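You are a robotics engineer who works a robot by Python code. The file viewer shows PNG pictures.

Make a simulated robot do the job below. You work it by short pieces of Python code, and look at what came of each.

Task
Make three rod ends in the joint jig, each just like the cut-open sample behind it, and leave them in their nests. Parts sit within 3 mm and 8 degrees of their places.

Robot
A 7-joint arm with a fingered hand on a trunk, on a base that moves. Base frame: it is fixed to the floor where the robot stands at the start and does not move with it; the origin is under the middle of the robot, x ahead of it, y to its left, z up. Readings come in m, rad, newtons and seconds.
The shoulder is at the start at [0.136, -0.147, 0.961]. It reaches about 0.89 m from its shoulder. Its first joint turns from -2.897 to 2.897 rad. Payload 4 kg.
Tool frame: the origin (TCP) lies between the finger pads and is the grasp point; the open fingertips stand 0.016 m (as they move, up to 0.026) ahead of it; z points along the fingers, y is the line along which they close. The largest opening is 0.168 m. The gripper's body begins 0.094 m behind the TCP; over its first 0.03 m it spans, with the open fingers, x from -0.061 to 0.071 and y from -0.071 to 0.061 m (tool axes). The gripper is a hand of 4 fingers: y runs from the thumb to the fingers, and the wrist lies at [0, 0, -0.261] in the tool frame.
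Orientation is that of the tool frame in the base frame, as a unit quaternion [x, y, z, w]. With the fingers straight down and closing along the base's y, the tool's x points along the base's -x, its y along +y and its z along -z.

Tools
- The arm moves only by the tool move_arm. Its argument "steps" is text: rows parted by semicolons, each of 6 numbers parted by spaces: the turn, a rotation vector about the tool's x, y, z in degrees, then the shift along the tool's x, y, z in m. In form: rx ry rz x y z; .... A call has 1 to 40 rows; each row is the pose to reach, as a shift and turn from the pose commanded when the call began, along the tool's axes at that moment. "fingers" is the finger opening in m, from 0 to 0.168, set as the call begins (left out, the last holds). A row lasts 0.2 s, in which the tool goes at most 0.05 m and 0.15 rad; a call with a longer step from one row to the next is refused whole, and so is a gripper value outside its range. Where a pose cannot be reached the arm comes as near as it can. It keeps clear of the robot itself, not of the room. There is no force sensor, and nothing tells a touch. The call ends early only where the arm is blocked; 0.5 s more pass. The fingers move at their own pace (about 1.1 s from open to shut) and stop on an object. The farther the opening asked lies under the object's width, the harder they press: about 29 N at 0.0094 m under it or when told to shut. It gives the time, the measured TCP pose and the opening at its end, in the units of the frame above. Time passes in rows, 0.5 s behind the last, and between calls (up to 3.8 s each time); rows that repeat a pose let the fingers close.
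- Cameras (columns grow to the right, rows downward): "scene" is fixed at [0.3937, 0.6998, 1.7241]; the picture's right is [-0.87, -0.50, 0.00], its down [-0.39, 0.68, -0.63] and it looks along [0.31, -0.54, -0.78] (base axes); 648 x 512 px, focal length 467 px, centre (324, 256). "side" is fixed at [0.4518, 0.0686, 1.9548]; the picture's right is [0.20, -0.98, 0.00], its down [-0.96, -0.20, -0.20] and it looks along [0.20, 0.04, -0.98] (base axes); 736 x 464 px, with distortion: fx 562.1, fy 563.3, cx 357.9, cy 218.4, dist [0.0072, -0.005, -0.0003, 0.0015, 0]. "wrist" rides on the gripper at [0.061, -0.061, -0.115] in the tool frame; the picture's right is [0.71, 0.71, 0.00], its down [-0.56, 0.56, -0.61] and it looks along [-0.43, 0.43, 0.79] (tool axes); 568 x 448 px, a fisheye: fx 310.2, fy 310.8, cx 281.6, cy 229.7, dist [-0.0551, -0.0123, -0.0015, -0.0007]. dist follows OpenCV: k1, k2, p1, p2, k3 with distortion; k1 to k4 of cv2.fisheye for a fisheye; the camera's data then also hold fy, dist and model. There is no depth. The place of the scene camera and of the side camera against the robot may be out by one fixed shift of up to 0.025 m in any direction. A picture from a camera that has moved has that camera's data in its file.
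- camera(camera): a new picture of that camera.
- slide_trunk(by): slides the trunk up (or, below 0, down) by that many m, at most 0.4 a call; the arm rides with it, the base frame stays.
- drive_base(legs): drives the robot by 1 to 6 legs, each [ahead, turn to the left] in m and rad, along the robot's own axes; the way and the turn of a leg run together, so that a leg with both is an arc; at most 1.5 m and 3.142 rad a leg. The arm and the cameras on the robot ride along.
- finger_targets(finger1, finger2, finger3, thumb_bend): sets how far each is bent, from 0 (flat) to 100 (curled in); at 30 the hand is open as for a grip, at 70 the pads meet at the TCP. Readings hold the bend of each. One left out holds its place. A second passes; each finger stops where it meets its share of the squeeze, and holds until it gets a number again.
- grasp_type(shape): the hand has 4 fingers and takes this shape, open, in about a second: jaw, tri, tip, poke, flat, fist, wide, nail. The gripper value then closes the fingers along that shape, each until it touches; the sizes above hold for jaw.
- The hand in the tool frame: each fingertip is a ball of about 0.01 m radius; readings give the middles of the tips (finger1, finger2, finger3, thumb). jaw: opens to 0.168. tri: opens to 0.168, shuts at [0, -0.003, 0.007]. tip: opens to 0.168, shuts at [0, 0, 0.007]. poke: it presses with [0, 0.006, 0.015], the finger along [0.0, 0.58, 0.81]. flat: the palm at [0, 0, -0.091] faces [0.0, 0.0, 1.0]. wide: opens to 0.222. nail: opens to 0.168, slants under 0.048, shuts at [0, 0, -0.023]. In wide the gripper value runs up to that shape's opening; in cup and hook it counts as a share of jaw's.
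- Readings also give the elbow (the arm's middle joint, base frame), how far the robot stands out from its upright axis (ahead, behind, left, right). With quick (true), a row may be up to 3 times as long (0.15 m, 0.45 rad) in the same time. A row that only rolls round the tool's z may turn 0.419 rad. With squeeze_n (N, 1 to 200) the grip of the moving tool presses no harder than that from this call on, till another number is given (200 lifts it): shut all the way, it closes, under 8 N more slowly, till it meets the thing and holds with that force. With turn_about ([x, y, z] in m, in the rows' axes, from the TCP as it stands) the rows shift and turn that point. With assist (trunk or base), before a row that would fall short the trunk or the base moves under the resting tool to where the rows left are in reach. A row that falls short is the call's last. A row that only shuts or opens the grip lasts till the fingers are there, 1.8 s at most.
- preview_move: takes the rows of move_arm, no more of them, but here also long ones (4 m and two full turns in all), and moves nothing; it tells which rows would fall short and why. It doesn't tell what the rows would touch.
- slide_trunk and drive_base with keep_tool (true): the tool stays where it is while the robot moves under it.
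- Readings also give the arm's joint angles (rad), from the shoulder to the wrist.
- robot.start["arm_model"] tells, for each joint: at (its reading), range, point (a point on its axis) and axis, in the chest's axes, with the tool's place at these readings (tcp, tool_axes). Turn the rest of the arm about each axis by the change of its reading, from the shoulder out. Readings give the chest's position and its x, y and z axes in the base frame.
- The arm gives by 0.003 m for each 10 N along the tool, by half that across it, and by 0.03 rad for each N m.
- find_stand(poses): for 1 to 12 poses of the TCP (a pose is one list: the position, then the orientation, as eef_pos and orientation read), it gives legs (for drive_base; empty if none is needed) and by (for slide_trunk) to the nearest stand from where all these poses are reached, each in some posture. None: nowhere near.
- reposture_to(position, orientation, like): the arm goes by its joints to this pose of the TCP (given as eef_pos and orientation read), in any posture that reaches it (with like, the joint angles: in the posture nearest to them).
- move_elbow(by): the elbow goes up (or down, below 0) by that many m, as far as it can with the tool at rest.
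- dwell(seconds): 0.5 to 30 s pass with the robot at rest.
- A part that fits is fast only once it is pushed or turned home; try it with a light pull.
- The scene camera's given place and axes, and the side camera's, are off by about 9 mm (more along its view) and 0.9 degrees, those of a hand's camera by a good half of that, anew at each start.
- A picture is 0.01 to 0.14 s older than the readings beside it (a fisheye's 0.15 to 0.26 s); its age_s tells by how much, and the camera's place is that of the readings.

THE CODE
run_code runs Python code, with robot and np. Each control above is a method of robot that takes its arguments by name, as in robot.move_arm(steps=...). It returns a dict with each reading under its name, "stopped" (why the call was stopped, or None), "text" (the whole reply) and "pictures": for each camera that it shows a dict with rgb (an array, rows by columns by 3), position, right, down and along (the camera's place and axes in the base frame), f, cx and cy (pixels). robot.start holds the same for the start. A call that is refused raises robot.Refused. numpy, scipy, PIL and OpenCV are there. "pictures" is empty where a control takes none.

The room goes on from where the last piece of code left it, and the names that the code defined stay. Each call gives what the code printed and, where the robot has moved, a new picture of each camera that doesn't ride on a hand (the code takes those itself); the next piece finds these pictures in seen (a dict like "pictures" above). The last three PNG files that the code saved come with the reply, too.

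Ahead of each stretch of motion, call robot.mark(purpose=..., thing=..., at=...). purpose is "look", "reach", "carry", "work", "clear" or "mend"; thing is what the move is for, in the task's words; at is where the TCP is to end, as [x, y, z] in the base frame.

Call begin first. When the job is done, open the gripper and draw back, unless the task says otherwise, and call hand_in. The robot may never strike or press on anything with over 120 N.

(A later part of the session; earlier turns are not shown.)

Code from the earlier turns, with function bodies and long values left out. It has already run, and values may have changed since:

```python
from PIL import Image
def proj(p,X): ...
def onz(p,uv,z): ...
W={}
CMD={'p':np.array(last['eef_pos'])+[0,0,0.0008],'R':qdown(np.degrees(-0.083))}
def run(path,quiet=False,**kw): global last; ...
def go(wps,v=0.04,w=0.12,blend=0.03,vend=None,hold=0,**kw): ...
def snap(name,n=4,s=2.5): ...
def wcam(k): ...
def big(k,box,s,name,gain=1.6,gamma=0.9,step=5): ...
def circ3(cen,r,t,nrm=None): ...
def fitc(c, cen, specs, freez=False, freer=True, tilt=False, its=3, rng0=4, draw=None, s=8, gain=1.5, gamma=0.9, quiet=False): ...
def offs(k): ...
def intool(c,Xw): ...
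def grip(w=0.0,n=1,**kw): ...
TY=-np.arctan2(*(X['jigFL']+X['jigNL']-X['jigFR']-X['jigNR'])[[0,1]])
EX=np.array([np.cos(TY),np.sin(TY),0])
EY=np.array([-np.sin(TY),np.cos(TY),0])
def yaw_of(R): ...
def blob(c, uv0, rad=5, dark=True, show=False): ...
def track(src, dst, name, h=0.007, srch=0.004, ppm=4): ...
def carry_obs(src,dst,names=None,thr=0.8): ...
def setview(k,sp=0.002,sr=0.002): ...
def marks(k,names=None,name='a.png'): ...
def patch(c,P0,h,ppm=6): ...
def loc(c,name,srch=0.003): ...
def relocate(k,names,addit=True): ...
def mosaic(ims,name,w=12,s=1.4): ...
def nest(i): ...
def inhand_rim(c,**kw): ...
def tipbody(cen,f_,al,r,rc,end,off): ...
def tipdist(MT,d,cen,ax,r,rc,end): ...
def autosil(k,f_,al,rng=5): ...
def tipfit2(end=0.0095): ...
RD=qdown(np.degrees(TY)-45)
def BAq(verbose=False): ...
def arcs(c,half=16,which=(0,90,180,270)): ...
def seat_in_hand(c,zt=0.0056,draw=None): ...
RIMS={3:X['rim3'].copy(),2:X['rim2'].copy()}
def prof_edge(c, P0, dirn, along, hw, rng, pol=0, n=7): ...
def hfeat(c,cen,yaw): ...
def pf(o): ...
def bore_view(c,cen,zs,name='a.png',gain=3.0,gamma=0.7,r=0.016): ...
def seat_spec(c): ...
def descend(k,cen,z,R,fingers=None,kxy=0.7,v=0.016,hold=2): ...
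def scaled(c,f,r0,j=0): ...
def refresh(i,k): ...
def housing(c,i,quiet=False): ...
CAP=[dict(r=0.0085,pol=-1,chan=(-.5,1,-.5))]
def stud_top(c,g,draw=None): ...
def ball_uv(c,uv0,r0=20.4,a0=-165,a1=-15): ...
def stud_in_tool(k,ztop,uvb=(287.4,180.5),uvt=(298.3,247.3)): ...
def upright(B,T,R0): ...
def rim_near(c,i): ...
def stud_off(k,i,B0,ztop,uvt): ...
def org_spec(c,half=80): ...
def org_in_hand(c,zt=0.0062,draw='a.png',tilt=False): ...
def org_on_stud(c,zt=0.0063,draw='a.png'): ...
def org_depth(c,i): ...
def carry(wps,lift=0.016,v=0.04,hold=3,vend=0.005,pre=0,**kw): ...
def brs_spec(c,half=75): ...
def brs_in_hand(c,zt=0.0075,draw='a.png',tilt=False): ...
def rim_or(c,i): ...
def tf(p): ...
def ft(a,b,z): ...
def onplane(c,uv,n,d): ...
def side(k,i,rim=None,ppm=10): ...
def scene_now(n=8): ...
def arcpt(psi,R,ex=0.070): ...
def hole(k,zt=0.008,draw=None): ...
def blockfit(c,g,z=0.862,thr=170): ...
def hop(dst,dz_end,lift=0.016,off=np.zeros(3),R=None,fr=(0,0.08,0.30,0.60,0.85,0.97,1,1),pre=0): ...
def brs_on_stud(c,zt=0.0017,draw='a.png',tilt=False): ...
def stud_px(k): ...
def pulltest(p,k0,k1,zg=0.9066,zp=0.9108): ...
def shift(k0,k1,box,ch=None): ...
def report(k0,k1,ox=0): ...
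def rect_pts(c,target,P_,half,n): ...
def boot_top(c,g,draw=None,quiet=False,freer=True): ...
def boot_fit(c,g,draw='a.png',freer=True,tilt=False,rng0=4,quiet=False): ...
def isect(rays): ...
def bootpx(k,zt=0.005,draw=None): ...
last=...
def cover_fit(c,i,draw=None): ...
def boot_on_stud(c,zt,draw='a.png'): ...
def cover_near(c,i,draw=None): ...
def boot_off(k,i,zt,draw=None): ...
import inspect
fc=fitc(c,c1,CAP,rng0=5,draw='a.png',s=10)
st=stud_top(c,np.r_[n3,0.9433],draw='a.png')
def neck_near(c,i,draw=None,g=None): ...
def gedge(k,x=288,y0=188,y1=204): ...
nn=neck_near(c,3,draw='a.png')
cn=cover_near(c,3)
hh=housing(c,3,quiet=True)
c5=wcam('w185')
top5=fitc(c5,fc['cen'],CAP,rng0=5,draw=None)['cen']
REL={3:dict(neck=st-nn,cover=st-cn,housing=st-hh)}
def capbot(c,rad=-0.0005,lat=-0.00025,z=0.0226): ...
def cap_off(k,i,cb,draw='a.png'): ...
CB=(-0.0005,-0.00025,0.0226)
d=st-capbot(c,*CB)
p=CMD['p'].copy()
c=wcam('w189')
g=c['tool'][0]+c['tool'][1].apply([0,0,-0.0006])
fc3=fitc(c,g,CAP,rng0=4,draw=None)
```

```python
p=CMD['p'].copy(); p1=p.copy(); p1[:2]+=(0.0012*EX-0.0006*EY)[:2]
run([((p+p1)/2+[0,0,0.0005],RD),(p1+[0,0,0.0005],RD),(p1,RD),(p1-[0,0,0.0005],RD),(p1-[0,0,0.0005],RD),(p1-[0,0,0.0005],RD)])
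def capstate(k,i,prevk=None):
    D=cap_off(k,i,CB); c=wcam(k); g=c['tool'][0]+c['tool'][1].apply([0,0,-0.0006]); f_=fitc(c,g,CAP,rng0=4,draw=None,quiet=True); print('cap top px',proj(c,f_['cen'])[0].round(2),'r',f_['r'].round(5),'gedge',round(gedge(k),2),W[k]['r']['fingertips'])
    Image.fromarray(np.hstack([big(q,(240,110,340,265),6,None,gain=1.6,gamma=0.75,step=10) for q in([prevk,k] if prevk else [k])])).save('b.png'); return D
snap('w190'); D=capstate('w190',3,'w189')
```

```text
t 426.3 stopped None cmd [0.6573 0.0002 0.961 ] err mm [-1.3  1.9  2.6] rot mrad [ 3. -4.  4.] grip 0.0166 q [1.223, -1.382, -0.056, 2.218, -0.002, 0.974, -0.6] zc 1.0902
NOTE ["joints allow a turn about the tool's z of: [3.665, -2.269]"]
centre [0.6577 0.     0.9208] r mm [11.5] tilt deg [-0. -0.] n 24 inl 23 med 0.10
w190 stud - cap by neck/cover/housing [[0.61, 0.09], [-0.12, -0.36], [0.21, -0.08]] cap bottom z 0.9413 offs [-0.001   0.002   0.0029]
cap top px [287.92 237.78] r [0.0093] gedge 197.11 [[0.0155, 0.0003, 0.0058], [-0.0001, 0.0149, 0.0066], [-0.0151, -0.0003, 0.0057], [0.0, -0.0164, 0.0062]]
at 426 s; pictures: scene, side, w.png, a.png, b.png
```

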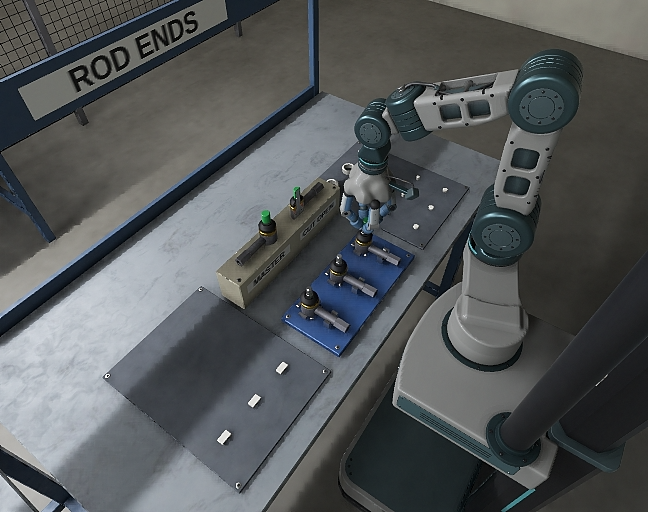

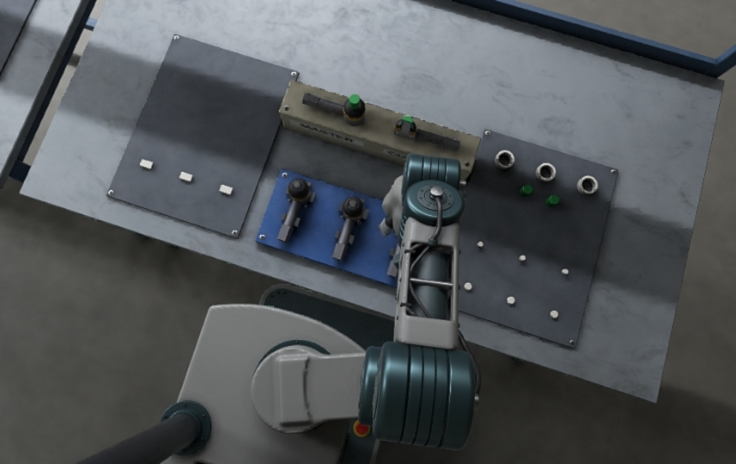

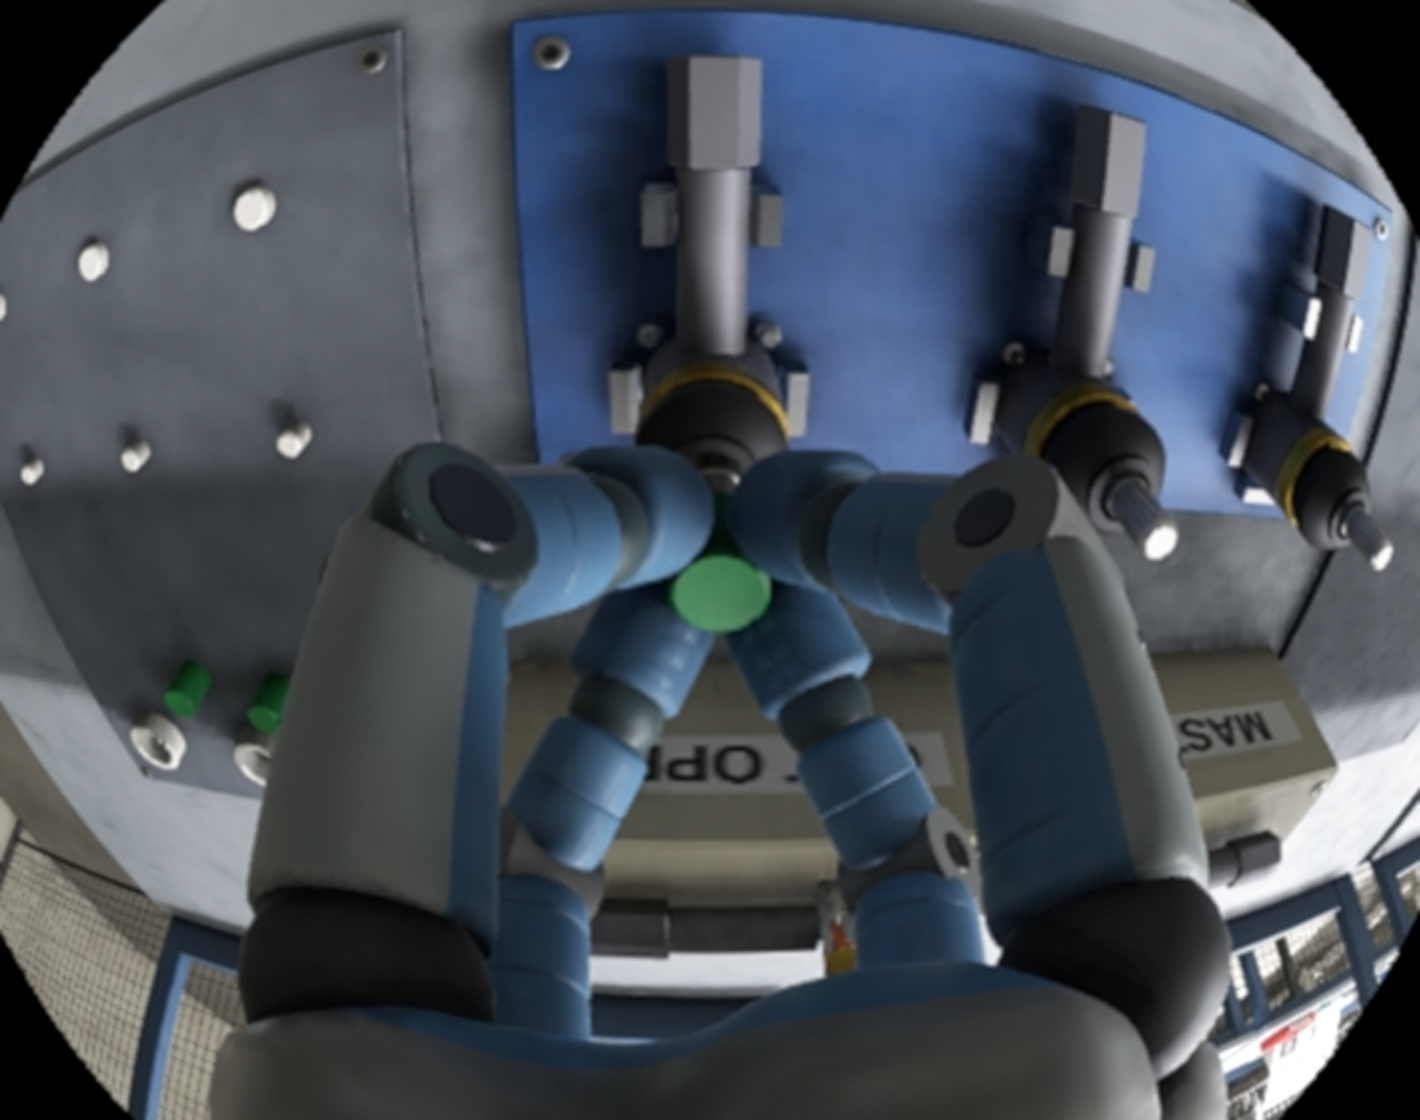

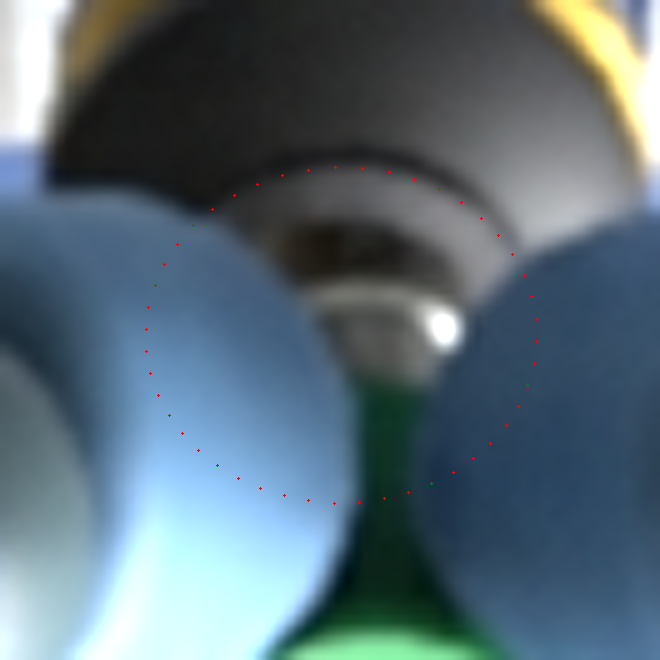

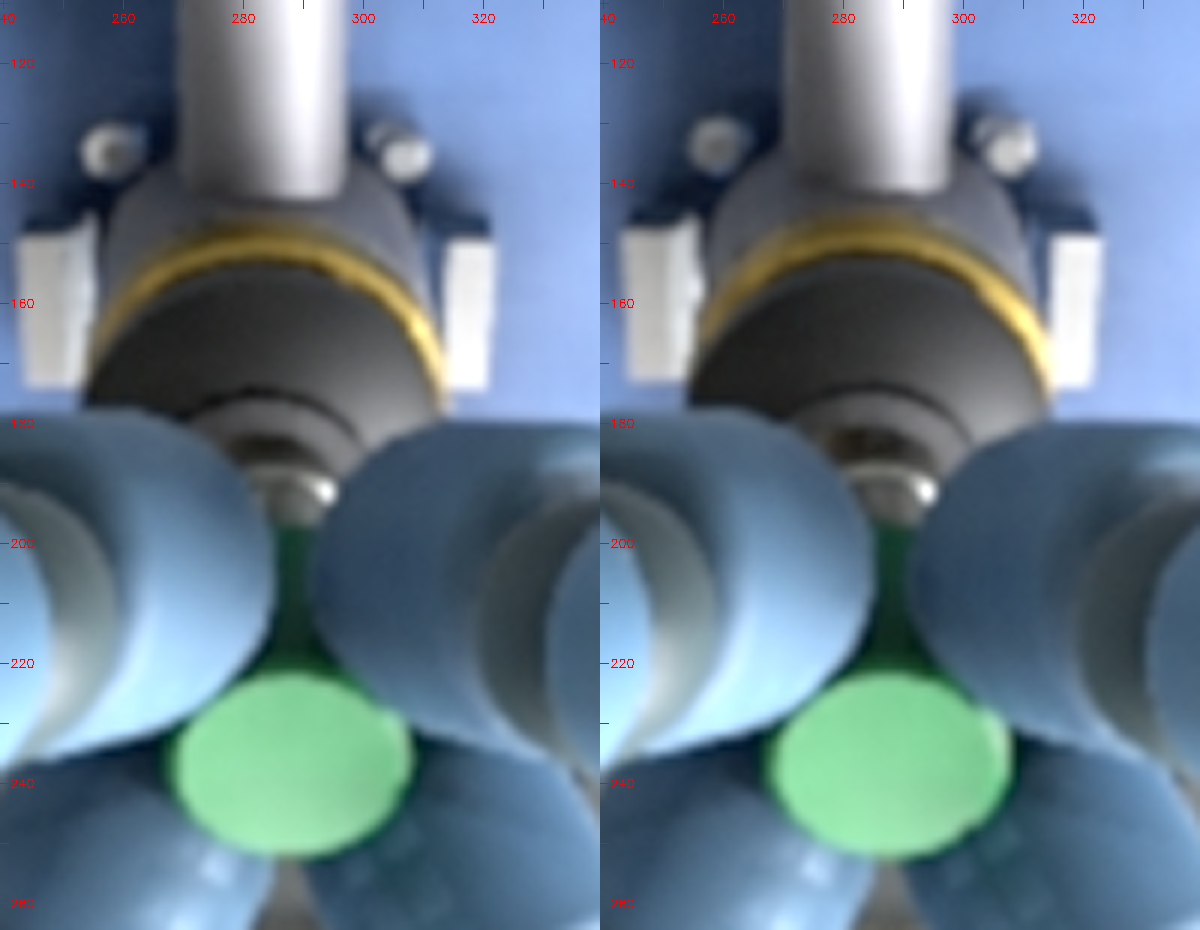

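```python
from scipy.ndimage import map_coordinates
def ridge_circle(k,g,r,half=35,draw=False):
    # bright ridge along the near arc: search centre maximizing ridge response
    c=wcam(k); im=np.log(W[k]['rgbf'].mean(2)+5); t=np.radians(np.linspace(-half,half,25))+TY+np.pi
    def resp(d):
        cen=g+d[0]*EX+d[1]*EY; v=[]
        for dr in(-0.0009,0,0.0009):
            q=proj(c,circ3(cen,r+dr,t)); v.append(map_coordinates(im,[q[:,1],q[:,0]],order=3,mode='nearest'))
        return (v[1]-0.5*(v[0]+v[2])).mean()
    best=max(((resp((a,b)),a,b) for a in np.arange(-0.003,0.0031,0.0005) for b in np.arange(-0.003,0.0031,0.001)))
    from scipy.optimize import minimize
    so=minimize(lambda x:-resp(x*1e-3),np.array(best[1:])*1e3,method='Nelder-Mead',options=dict(xatol=0.02,fatol=1e-5,initial_simplex=np.array([[0,0],[.3,0],[0,.3]])+np.array(best[1:])*1e3))
    return g+so.x[0]*1e-3*EX+so.x[1]*1e-3*EY,-so.fun
for k in('w187','w188','w189','w190'):
    c=wcam(k); nn_=neck_near(c,3); hh_=housing(c,3,quiet=True); s_,v=ridge_circle(k,np.r_[nn_[:2],0.9235],0.0066)
    print(k,'step-neck',((tf(s_)-tf(nn_))[0,:2]*1000).round(2),'step-housing',((tf(s_)-tf(hh_))[0,:2]*1000).round(2),round(v,3),'step-tool',(intool(c,s_)*1000).round(2))
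Image.fromarray(np.hstack([big(k,(262,140,312,205),9,None,gain=1.6,gamma=0.75,step=10) for k in('w187','w188','w189','w190')])).save('b.png')
```

```text
centre [ 0.6568 -0.0013  0.9208] r mm [11.5] tilt deg [-0. -0.] n 25 inl 23 med 0.10
w187 step-neck [0.9  1.98] step-housing [-0.18  0.89] 0.198 step-tool [-0.15  0.85 78.86]
centre [ 0.6578 -0.0008  0.9208] r mm [11.5] tilt deg [-0. -0.] n 26 inl 24 med 0.16
w188 step-neck [0.9  1.87] step-housing [0.28 0.69] 0.261 step-tool [-1.01  0.11 47.58]
centre [ 0.6586 -0.0004  0.9208] r mm [11.5] tilt deg [-0. -0.] n 23 inl 22 med 0.10
w189 step-neck [1.21 1.89] step-housing [0.58 1.03] 0.243 step-tool [-3.12  1.87 40.83]
centre [0.6577 0.     0.9208] r mm [11.5] tilt deg [-0. -0.] n 24 inl 23 med 0.10
w190 step-neck [1.65 1.43] step-housing [0.97 0.51] 0.311 step-tool [-2.65  1.7  40.4 ]
at 426 s; pictures: b.png
```

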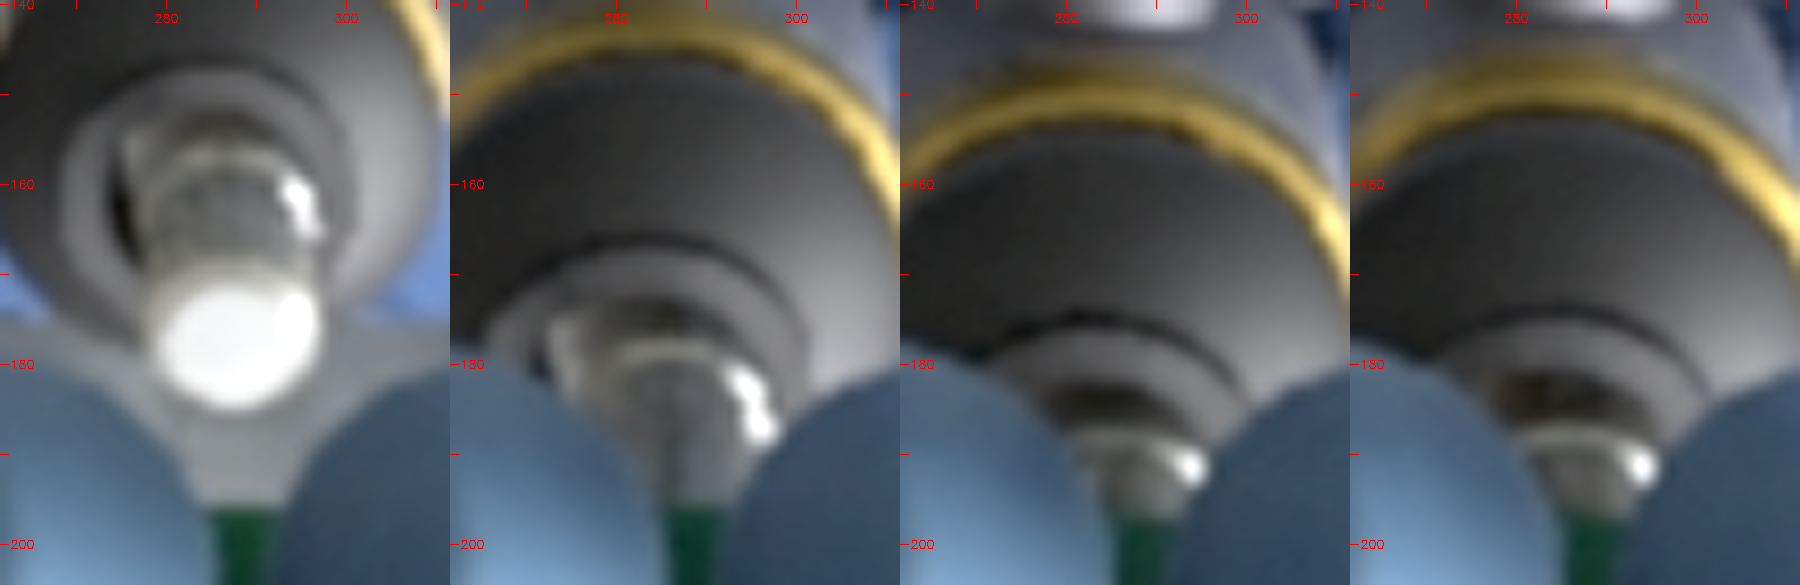

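```python
Sg=np.array([0.812,0.022,1.012])
cands=[]
for k in W:
    try:
        c=wcam(k); q=proj(c,Sg)[0]; d=np.linalg.norm(Sg-np.array(c['position'] if 'position' in c else c['pos']))
    except Exception as e:
        continue
    if not(25<q[0]<543 and 25<q[1]<423): continue
    x,y=q.astype(int); im=W[k]['rgb'][y-24:y+24,x-24:x+24].astype(float)
    g=((im[...,1]>im[...,0]*1.5)&(im[...,1]>im[...,2]*1.3)&(im[...,1]>40)).sum()
    cands.append((g,k,round(d,3),x,y))
cands.sort(reverse=True); print(cands[:12])
ims=[big(k,(x-24,y-24,x+24,y+24),8,None,gain=1.6,gamma=0.8,step=10) for g,k,d,x,y in cands[:8]]
Image.fromarray(np.vstack([np.hstack(ims[:4]),np.hstack(ims[4:8])])).save('a.png')
```

```text
[(np.int64(119), 'w2', np.float64(0.206), np.int64(238), np.int64(351)), (np.int64(22), 'w87', np.float64(0.308), np.int64(85), np.int64(390)), (np.int64(20), 'w86', np.float64(0.308), np.int64(85), np.int64(390)), (np.int64(12), 'w111', np.float64(0.307), np.int64(87), np.int64(392)), (np.int64(11), 'w121', np.float64(0.31), np.int64(88), np.int64(395)), (np.int64(3), 'w78', np.float64(0.307), np.int64(88), np.int64(392)), (np.int64(1), 'w183', np.float64(0.307), np.int64(88), np.int64(391)), (np.int64(0), 'w90', np.float64(0.301), np.int64(79), np.int64(418)), (np.int64(0), 'w89', np.float64(0.301), np.int64(79), np.int64(418)), (np.int64(0), 'w70', np.float64(0.262), np.int64(193), np.int64(417)), (np.int64(0), 'w63', np.float64(0.255), np.int64(332), np.int64(421)), (np.int64(0), 'w57', np.float64(0.264), np.int64(336), np.int64(413))]
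at 426 s; pictures: a.png
```

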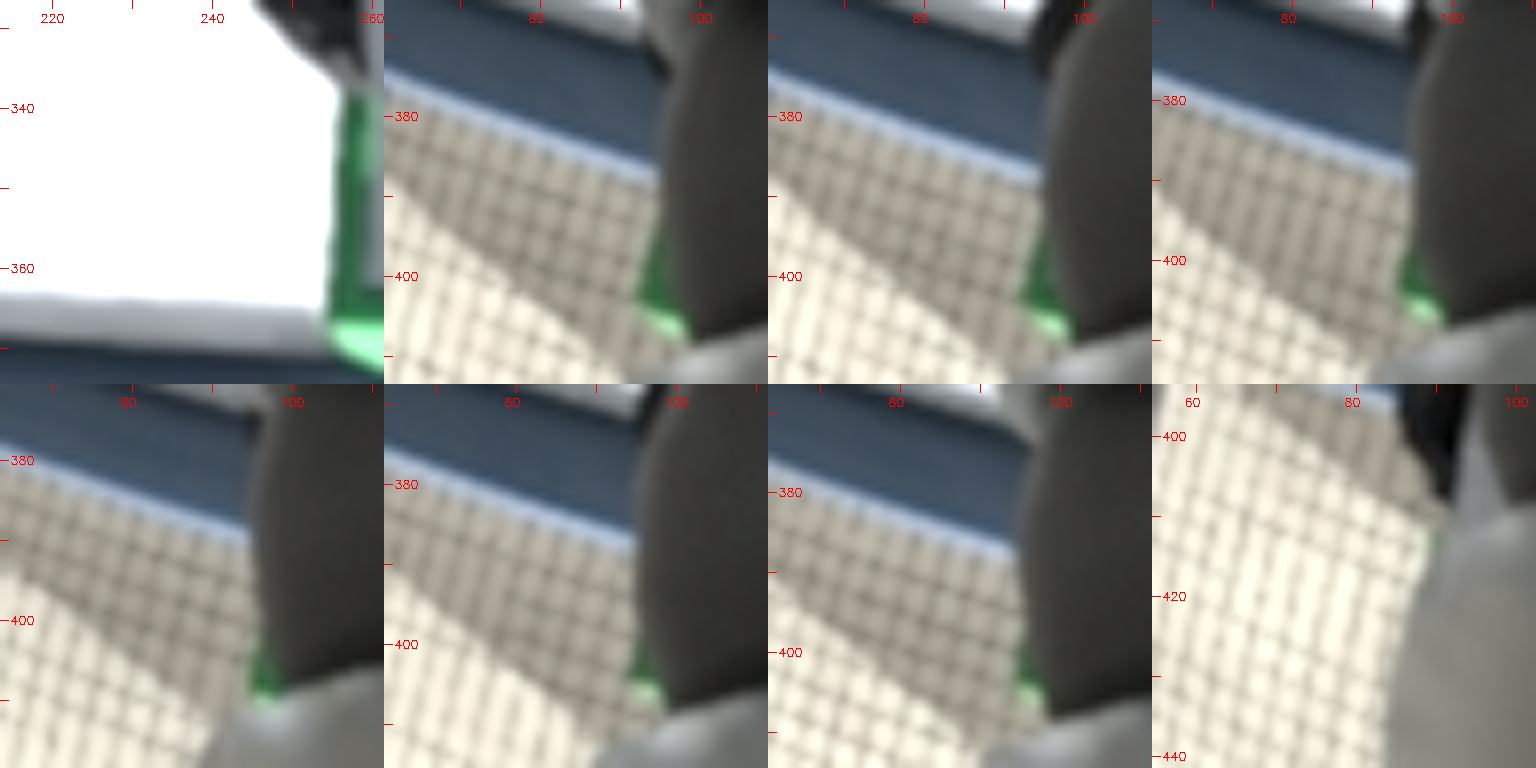

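```python
im=big('w2',(235,300,300,380),14,None,gain=1.3,gamma=0.75,step=5); Image.fromarray(im[::-1,::-1]).save('a.png')
im=big('w2',(215,235,320,380),7,None,gain=1.5,gamma=0.7,step=10); Image.fromarray(im[::-1,::-1]).save('b.png')
```

```text
at 426 s; pictures: a.png, b.png
```

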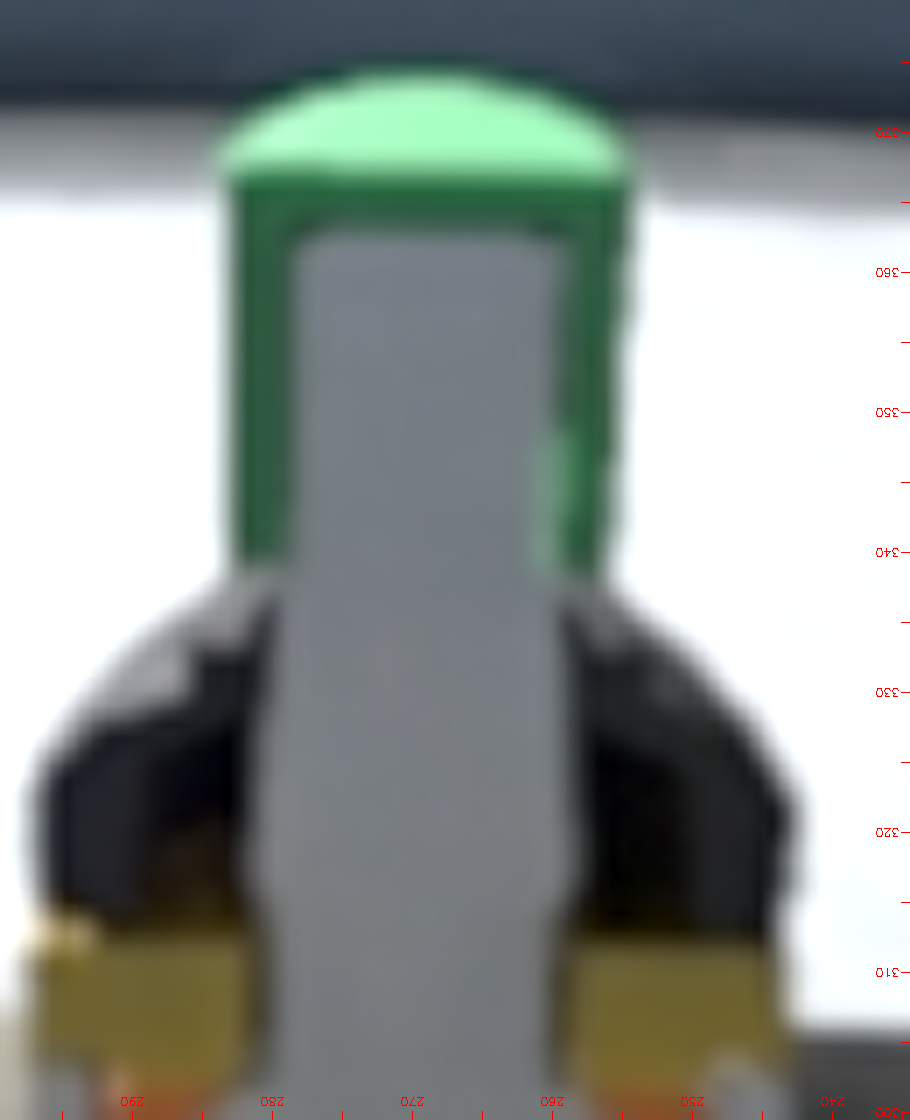

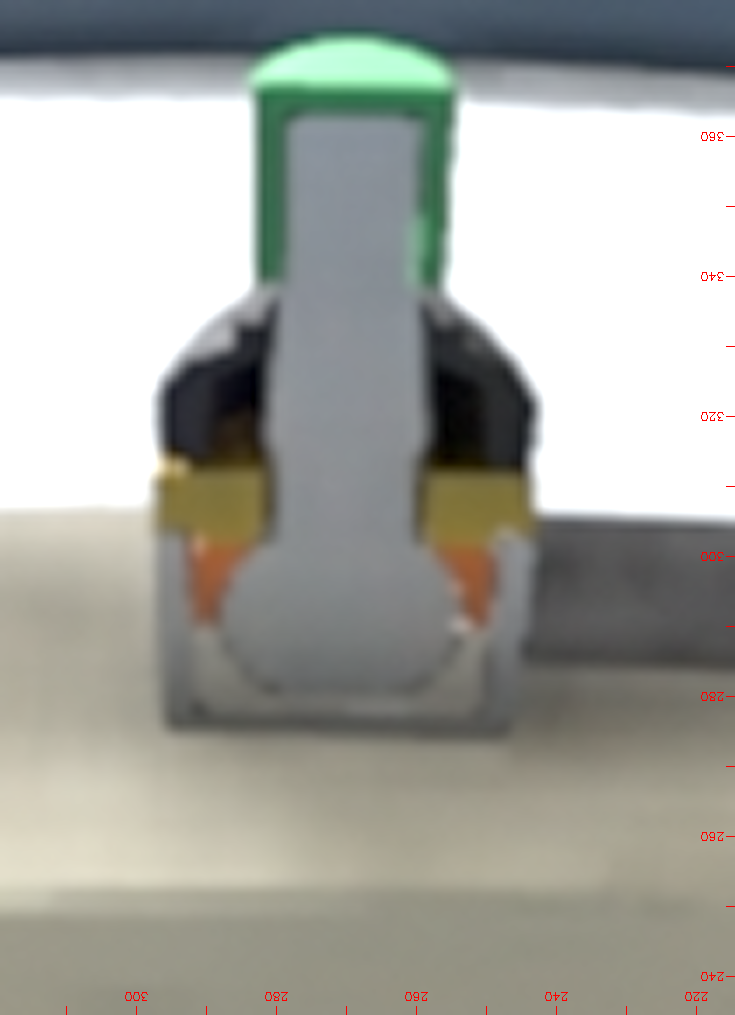

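```python
p=CMD['p'].copy(); p1=p.copy(); p1[:2]+=(0.0006*EX-0.0001*EY)[:2]
run([(np.r_[p[:2],0.9645],RD),(np.r_[(p+p1)[:2]/2,0.9675],RD),(np.r_[p1[:2],0.968],RD),(np.r_[p1[:2],0.967],RD),(np.r_[p1[:2],0.967],RD),(np.r_[p1[:2],0.967],RD)])
snap('w191'); D=capstate('w191',3,'w190')
def stepinfo(k,i):
    c=wcam(k); nn_=neck_near(c,i); hh_=housing(c,i,quiet=True); s_,v=ridge_circle(k,np.r_[nn_[:2],0.9235],0.0066)
    print(k,'step-neck',((tf(s_)-tf(nn_))[0,:2]*1000).round(2),'step-housing',((tf(s_)-tf(hh_))[0,:2]*1000).round(2),round(v,3),'step-tool',(intool(c,s_)*1000).round(2)); return s_,nn_,hh_
stepinfo('w191',3)
```

```text
t 428.1 stopped None cmd [0.6579 0.     0.967 ] err mm [-0.   1.1  1.5] rot mrad [1. 2. 6.] grip 0.0165 q [1.22, -1.375, -0.061, 2.206, -0.003, 0.995, -0.604] zc 1.0902
NOTE ["joints allow a turn about the tool's z of: [3.665, -2.269]"]
centre [ 0.6572 -0.0001  0.9208] r mm [11.5] tilt deg [-0. -0.] n 25 inl 23 med 0.20
w191 stud - cap by neck/cover/housing [[-0.88, 0.93], [0.23, 1.1], [-0.99, 0.6]] cap bottom z 0.9452 offs [-0.0006  0.0011  0.0008]
cap top px [288.1  237.37] r [0.009] gedge 196.09 [[0.0155, 0.0003, 0.0058], [-0.0001, 0.0149, 0.0066], [-0.0151, -0.0003, 0.0057], [0.0, -0.0164, 0.0062]]
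centre [ 0.6572 -0.0001  0.9208] r mm [11.5] tilt deg [-0. -0.] n 25 inl 23 med 0.20
w191 step-neck [0.74 1.3 ] step-housing [-0.22  0.53] 0.209 step-tool [-0.49  0.6  44.34]
at 428 s; pictures: scene, side, w.png, a.png, b.png
```

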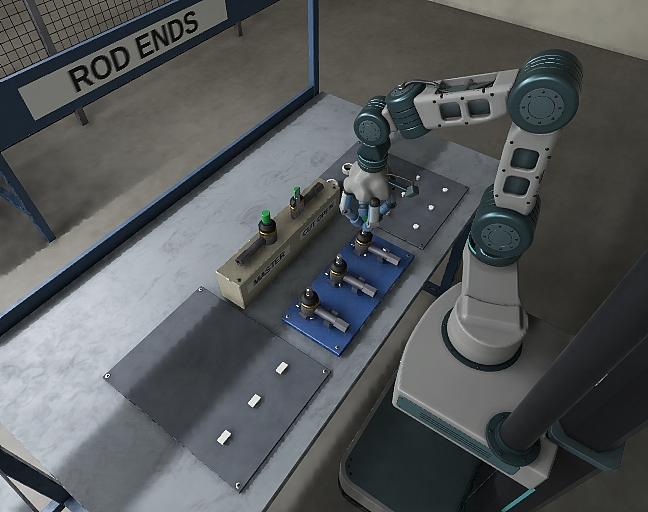

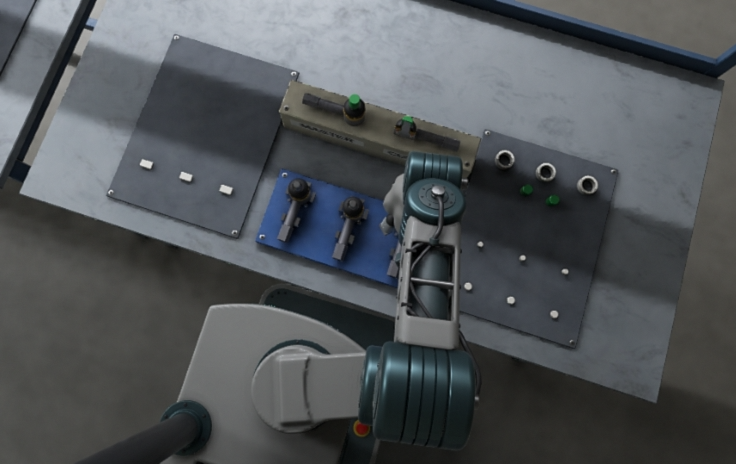

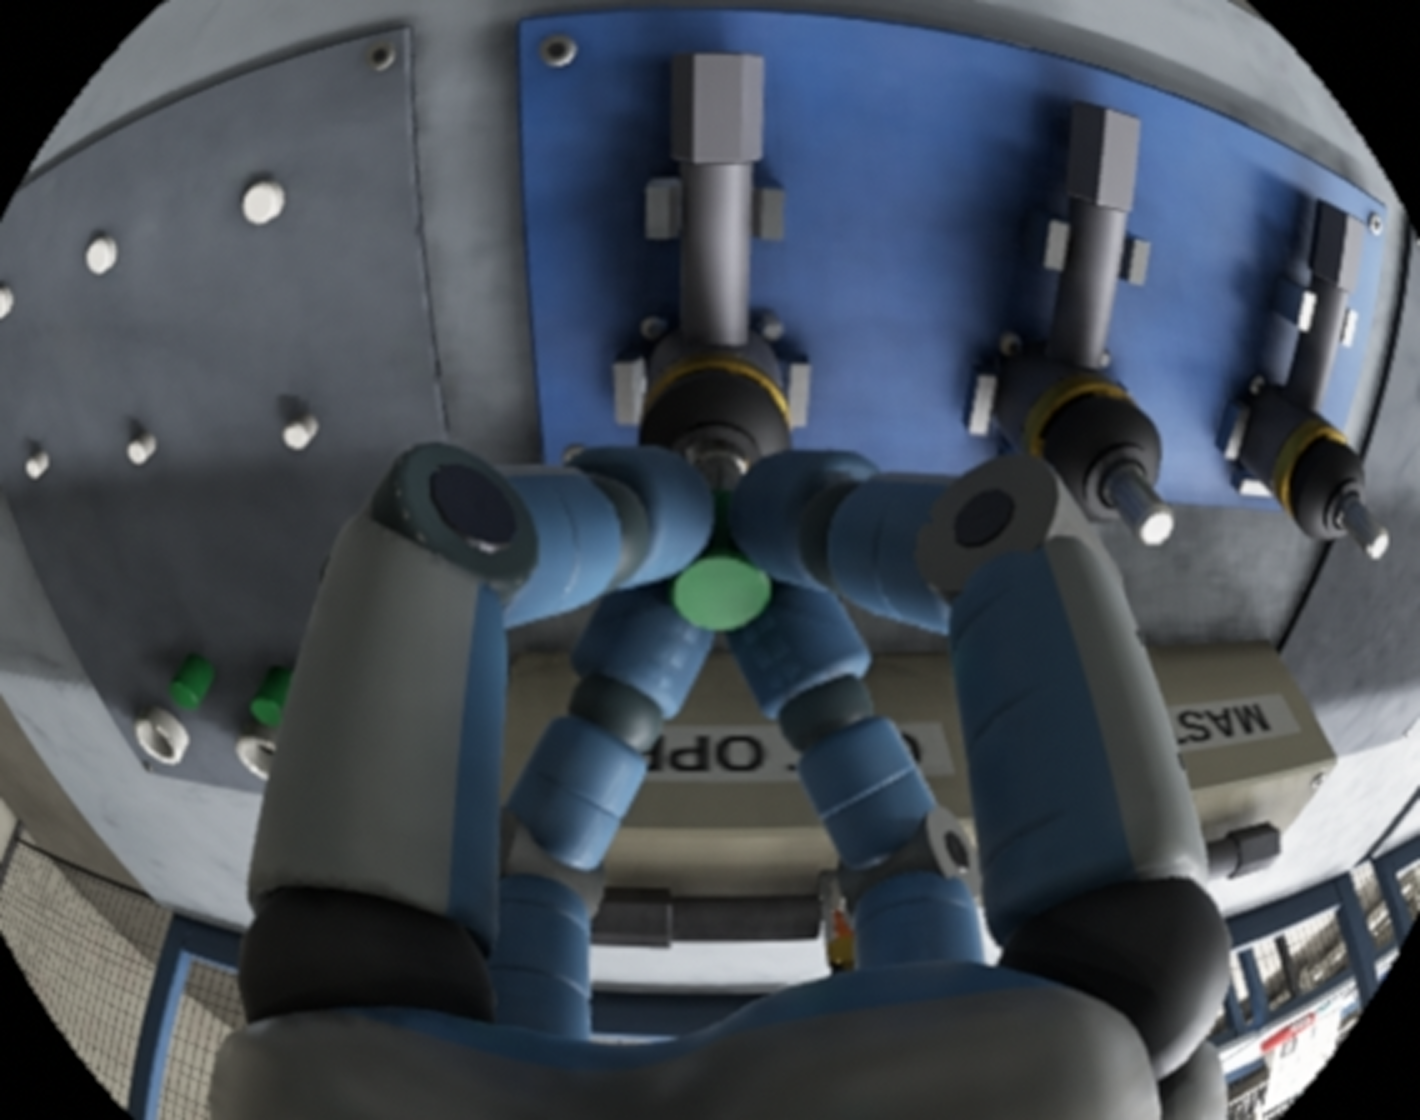

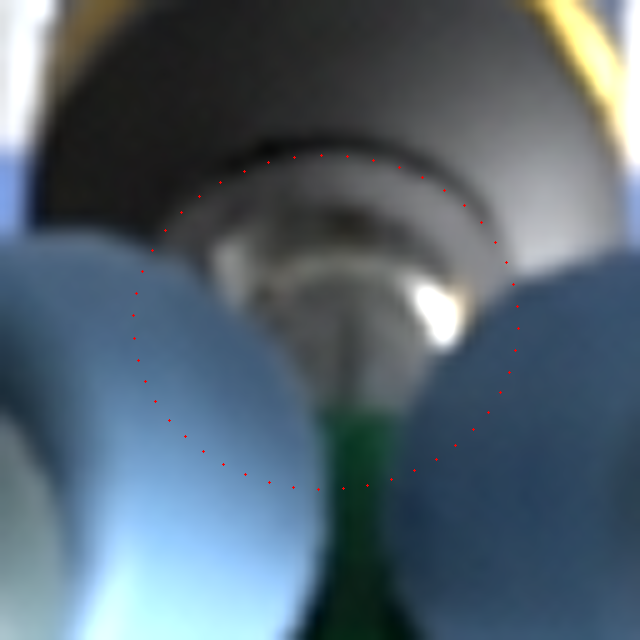

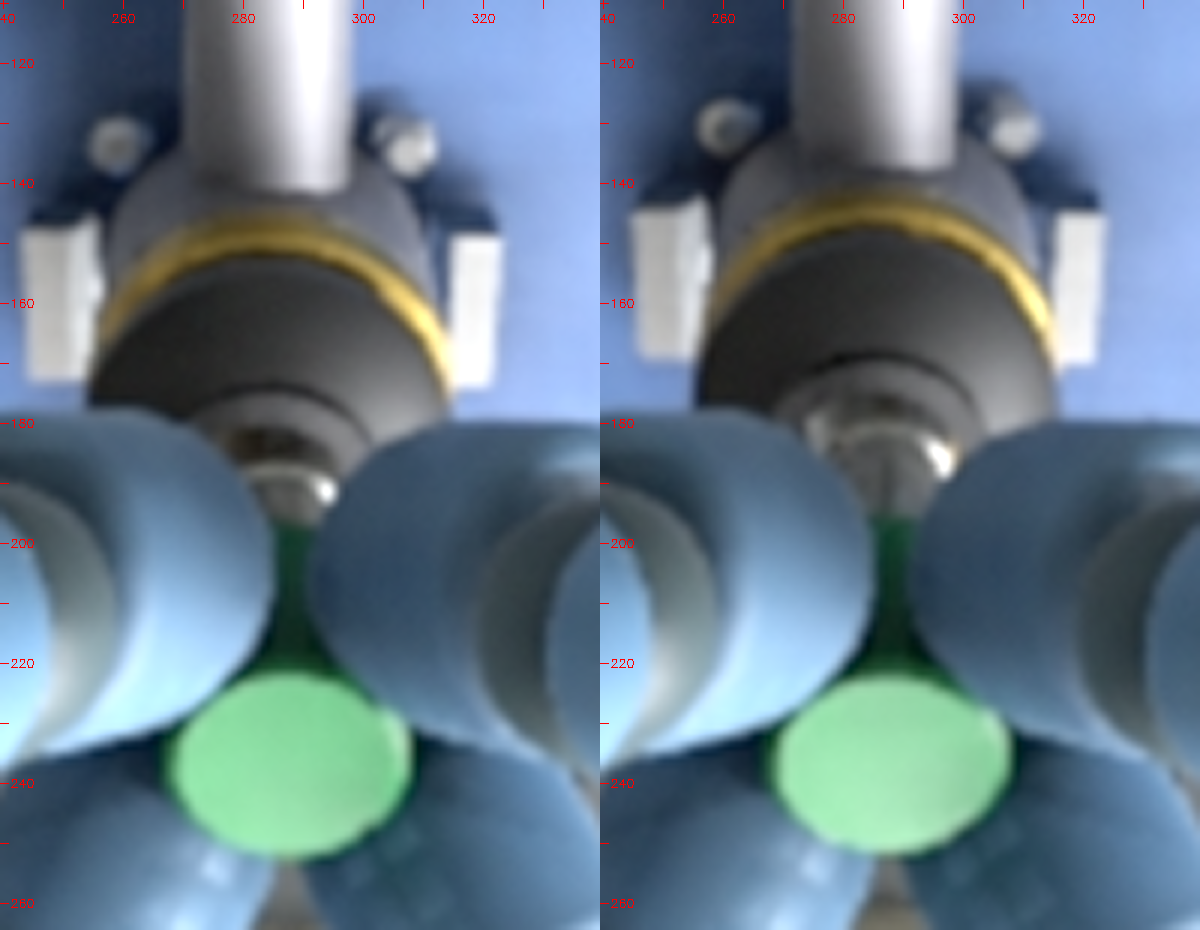

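```python
p=CMD['p'].copy(); p[:2]+=(-0.0001*EX+0.0001*EY)[:2]
run([(np.r_[p[:2],z],RD) for z in(0.966,0.9648,0.9636,0.9624,0.9612,0.9605,0.9605,0.9605)])
snap('w192'); D=capstate('w192',3,'w191'); stepinfo('w192',3)
```

```text
t 430.2 stopped None cmd [0.6578 0.0001 0.9605] err mm [-0.3  1.9  0.1] rot mrad [1. 2. 6.] grip 0.0166 q [1.218, -1.374, -0.045, 2.22, -0.003, 0.967, -0.604] zc 1.0902
NOTE ["joints allow a turn about the tool's z of: [3.665, -2.269]"]
centre [ 0.6571 -0.0004  0.9208] r mm [11.5] tilt deg [-0. -0.] n 22 inl 20 med 0.10
w192 stud - cap by neck/cover/housing [[-0.79, 0.76], [-1.65, 0.67], [-1.29, 0.64]] cap bottom z 0.9382 offs [-0.0006  0.0009  0.0003]
cap top px [288.01 237.86] r [0.0089] gedge 196.11 [[0.0155, 0.0003, 0.0058], [-0.0001, 0.0149, 0.0066], [-0.0151, -0.0003, 0.0057], [0.0, -0.0164, 0.0062]]
centre [ 0.6571 -0.0004  0.9208] r mm [11.5] tilt deg [-0. -0.] n 22 inl 20 med 0.10
w192 step-neck [0.51 0.98] step-housing [-0.08  0.02] 0.278 step-tool [-0.74  0.15 37.27]
at 430 s; pictures: scene, side, w.png, a.png, b.png
```

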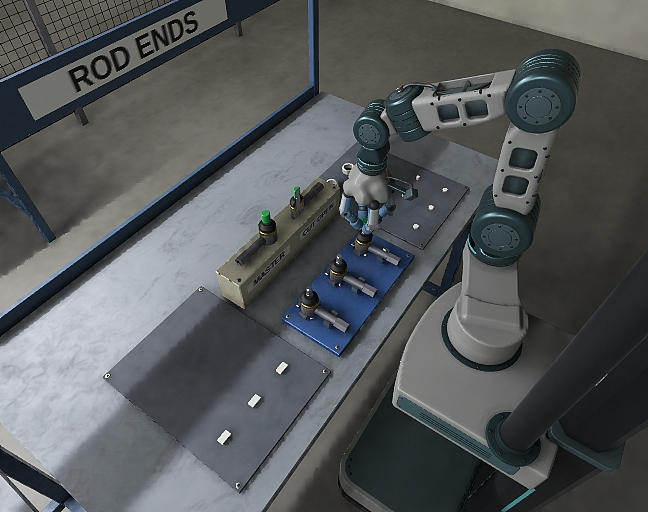

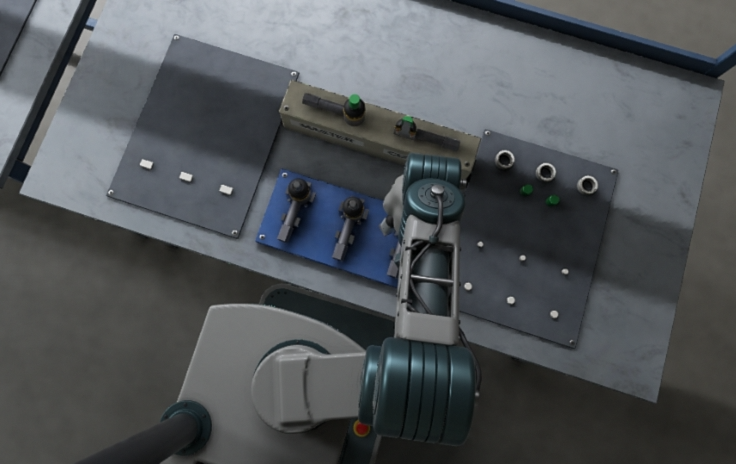

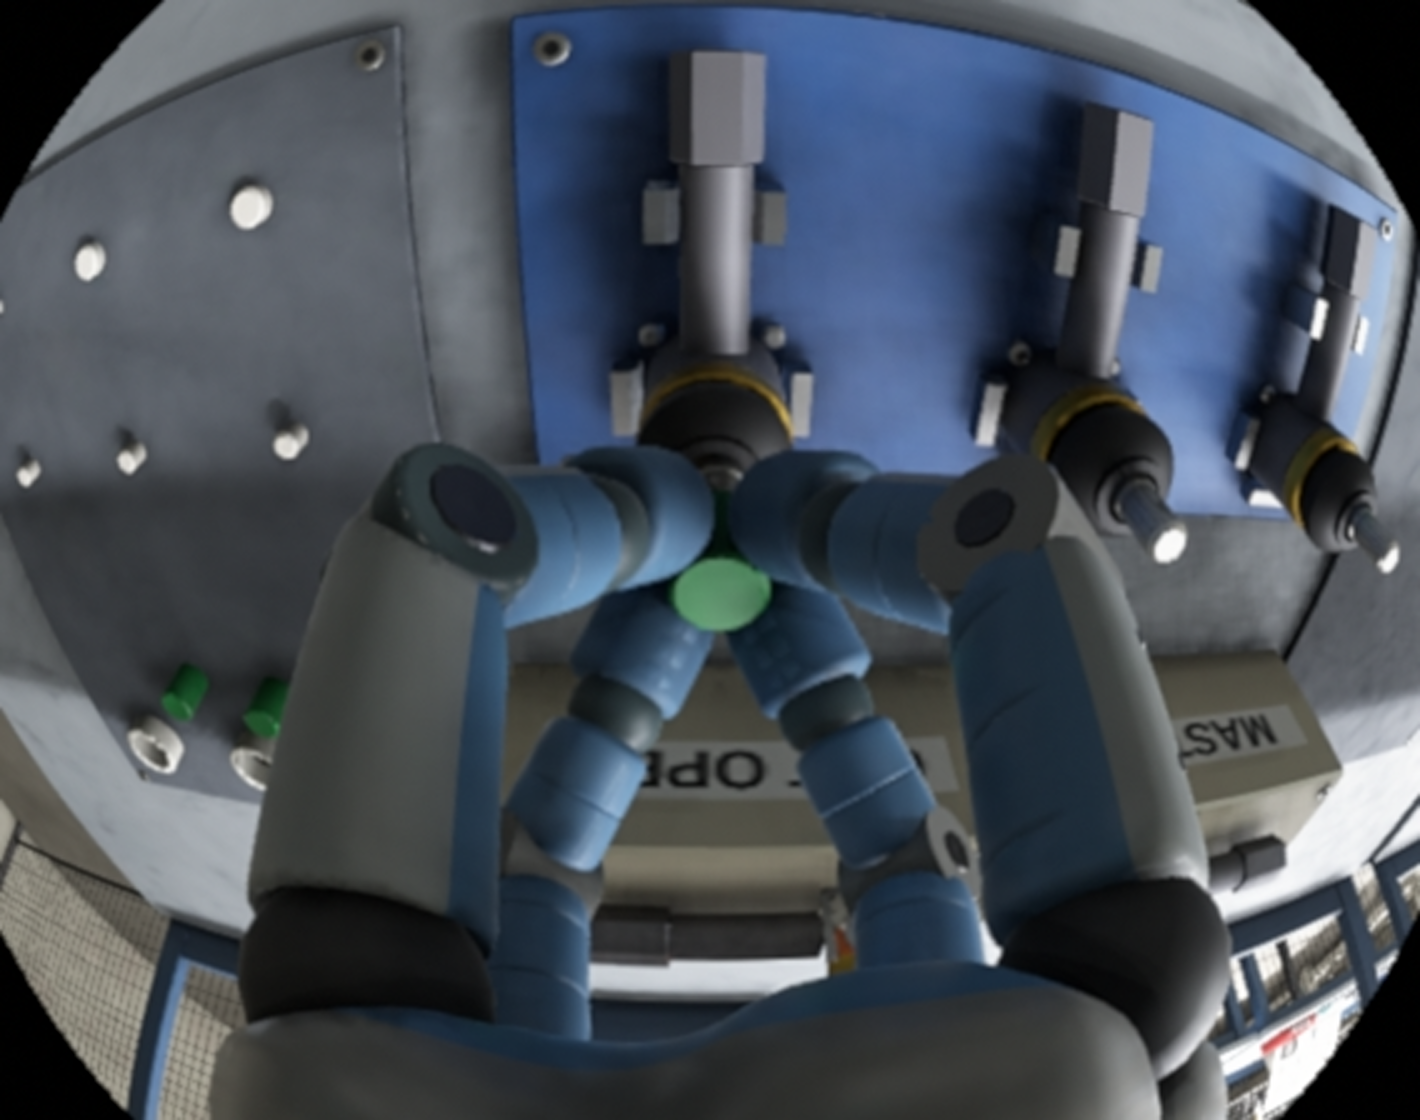

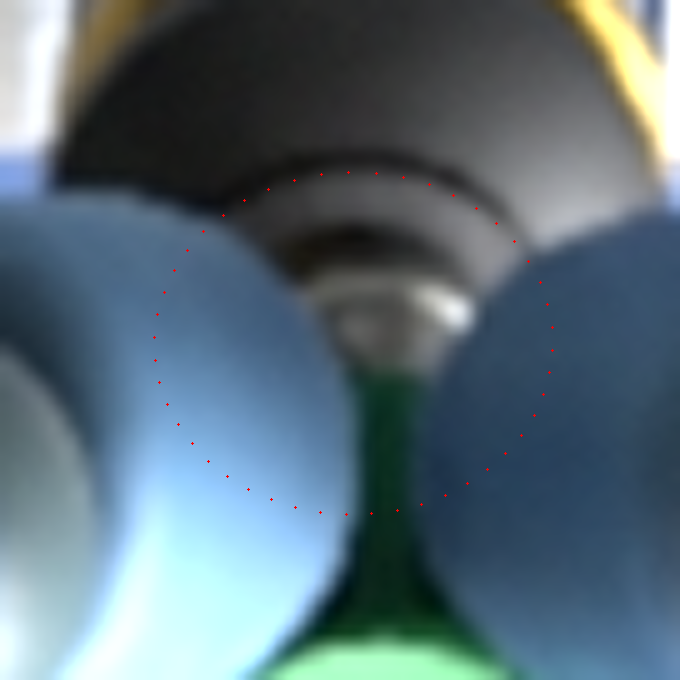

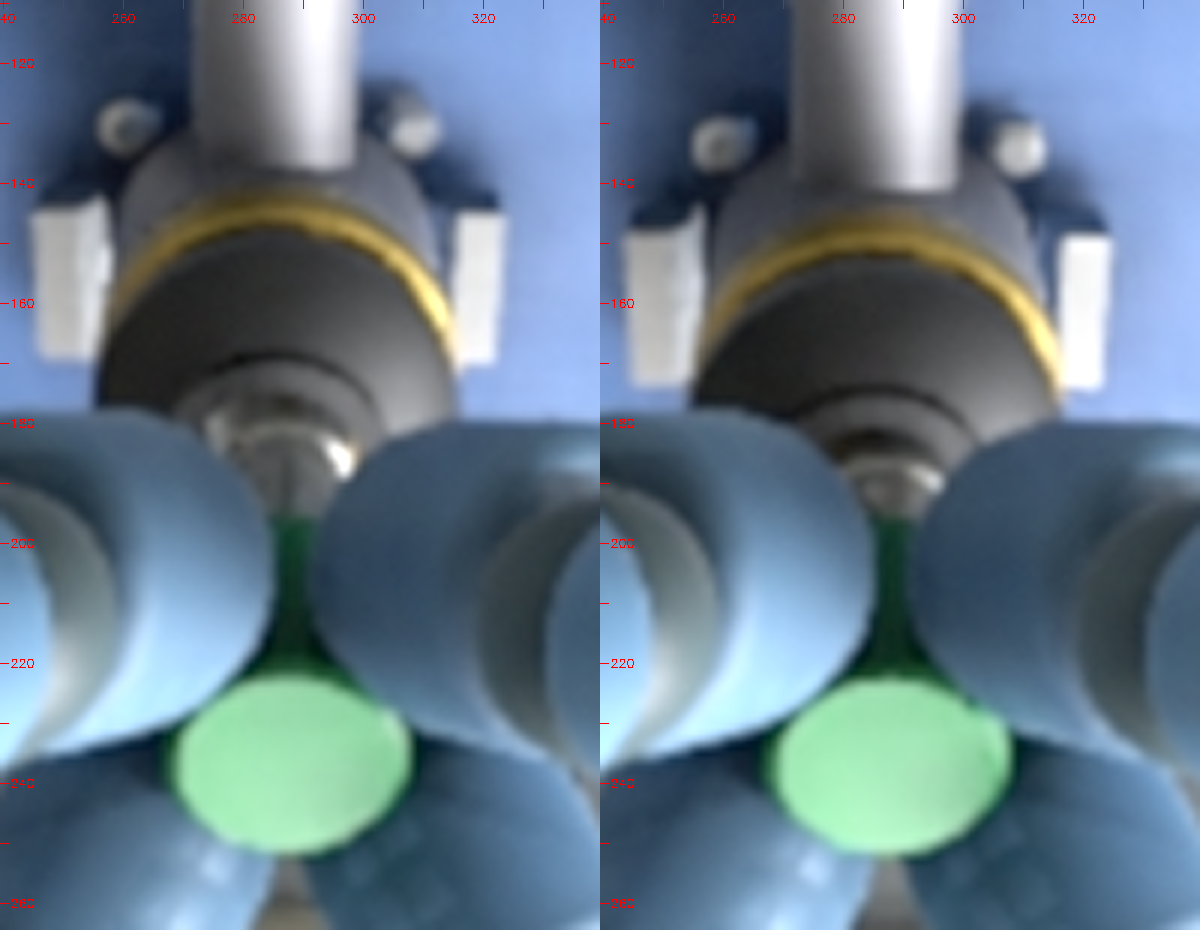

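```python
p=CMD['p'].copy()
robot.mark(purpose='work',thing='green cap',at=[float(p[0]),float(p[1]),0.9445])
run([(np.r_[p[:2],z],RD) for z in(0.958,0.954,0.950,0.947,0.9445,0.9425,0.9415,0.9415,0.9415)],fingers=0.0,squeeze_n=22)
snap('w193'); c=wcam('w193'); print(c['tool'][0],offs('w193')[0])
g=c['tool'][0]+c['tool'][1].apply([0,0,-0.0006]); f_=fitc(c,g,CAP,rng0=4,draw=None,quiet=True); print('cap top px',proj(c,f_['cen'])[0].round(2),f_['r'],gedge('w193'),last['fingertips'])
Image.fromarray(np.hstack([big(q,(240,110,340,265),6,None,gain=1.6,gamma=0.75,step=10) for q in('w192','w193')])).save('b.png')
```

```text
t 432.6 stopped None cmd [0.6578 0.0001 0.9415] err mm [ 0.4 -0.   3. ] rot mrad [ 2. -1.  6.] grip 0.0166 q [1.216, -1.37, -0.014, 2.248, -0.003, 0.904, -0.607] zc 1.0902
NOTE ["joints allow a turn about the tool's z of: [3.665, -2.269]"]
[0.6583 0.0002 0.945 ] [0.0005 0.     0.0035]
cap top px [288.42 238.86] [0.0091] 194.35763841852278 [[0.0162, -0.0001, 0.0064], [0.0001, 0.0137, 0.0063], [-0.0151, -0.0003, 0.0057], [-0.0001, -0.0154, 0.0049]]
at 433 s; pictures: scene, side, w.png, b.png
```

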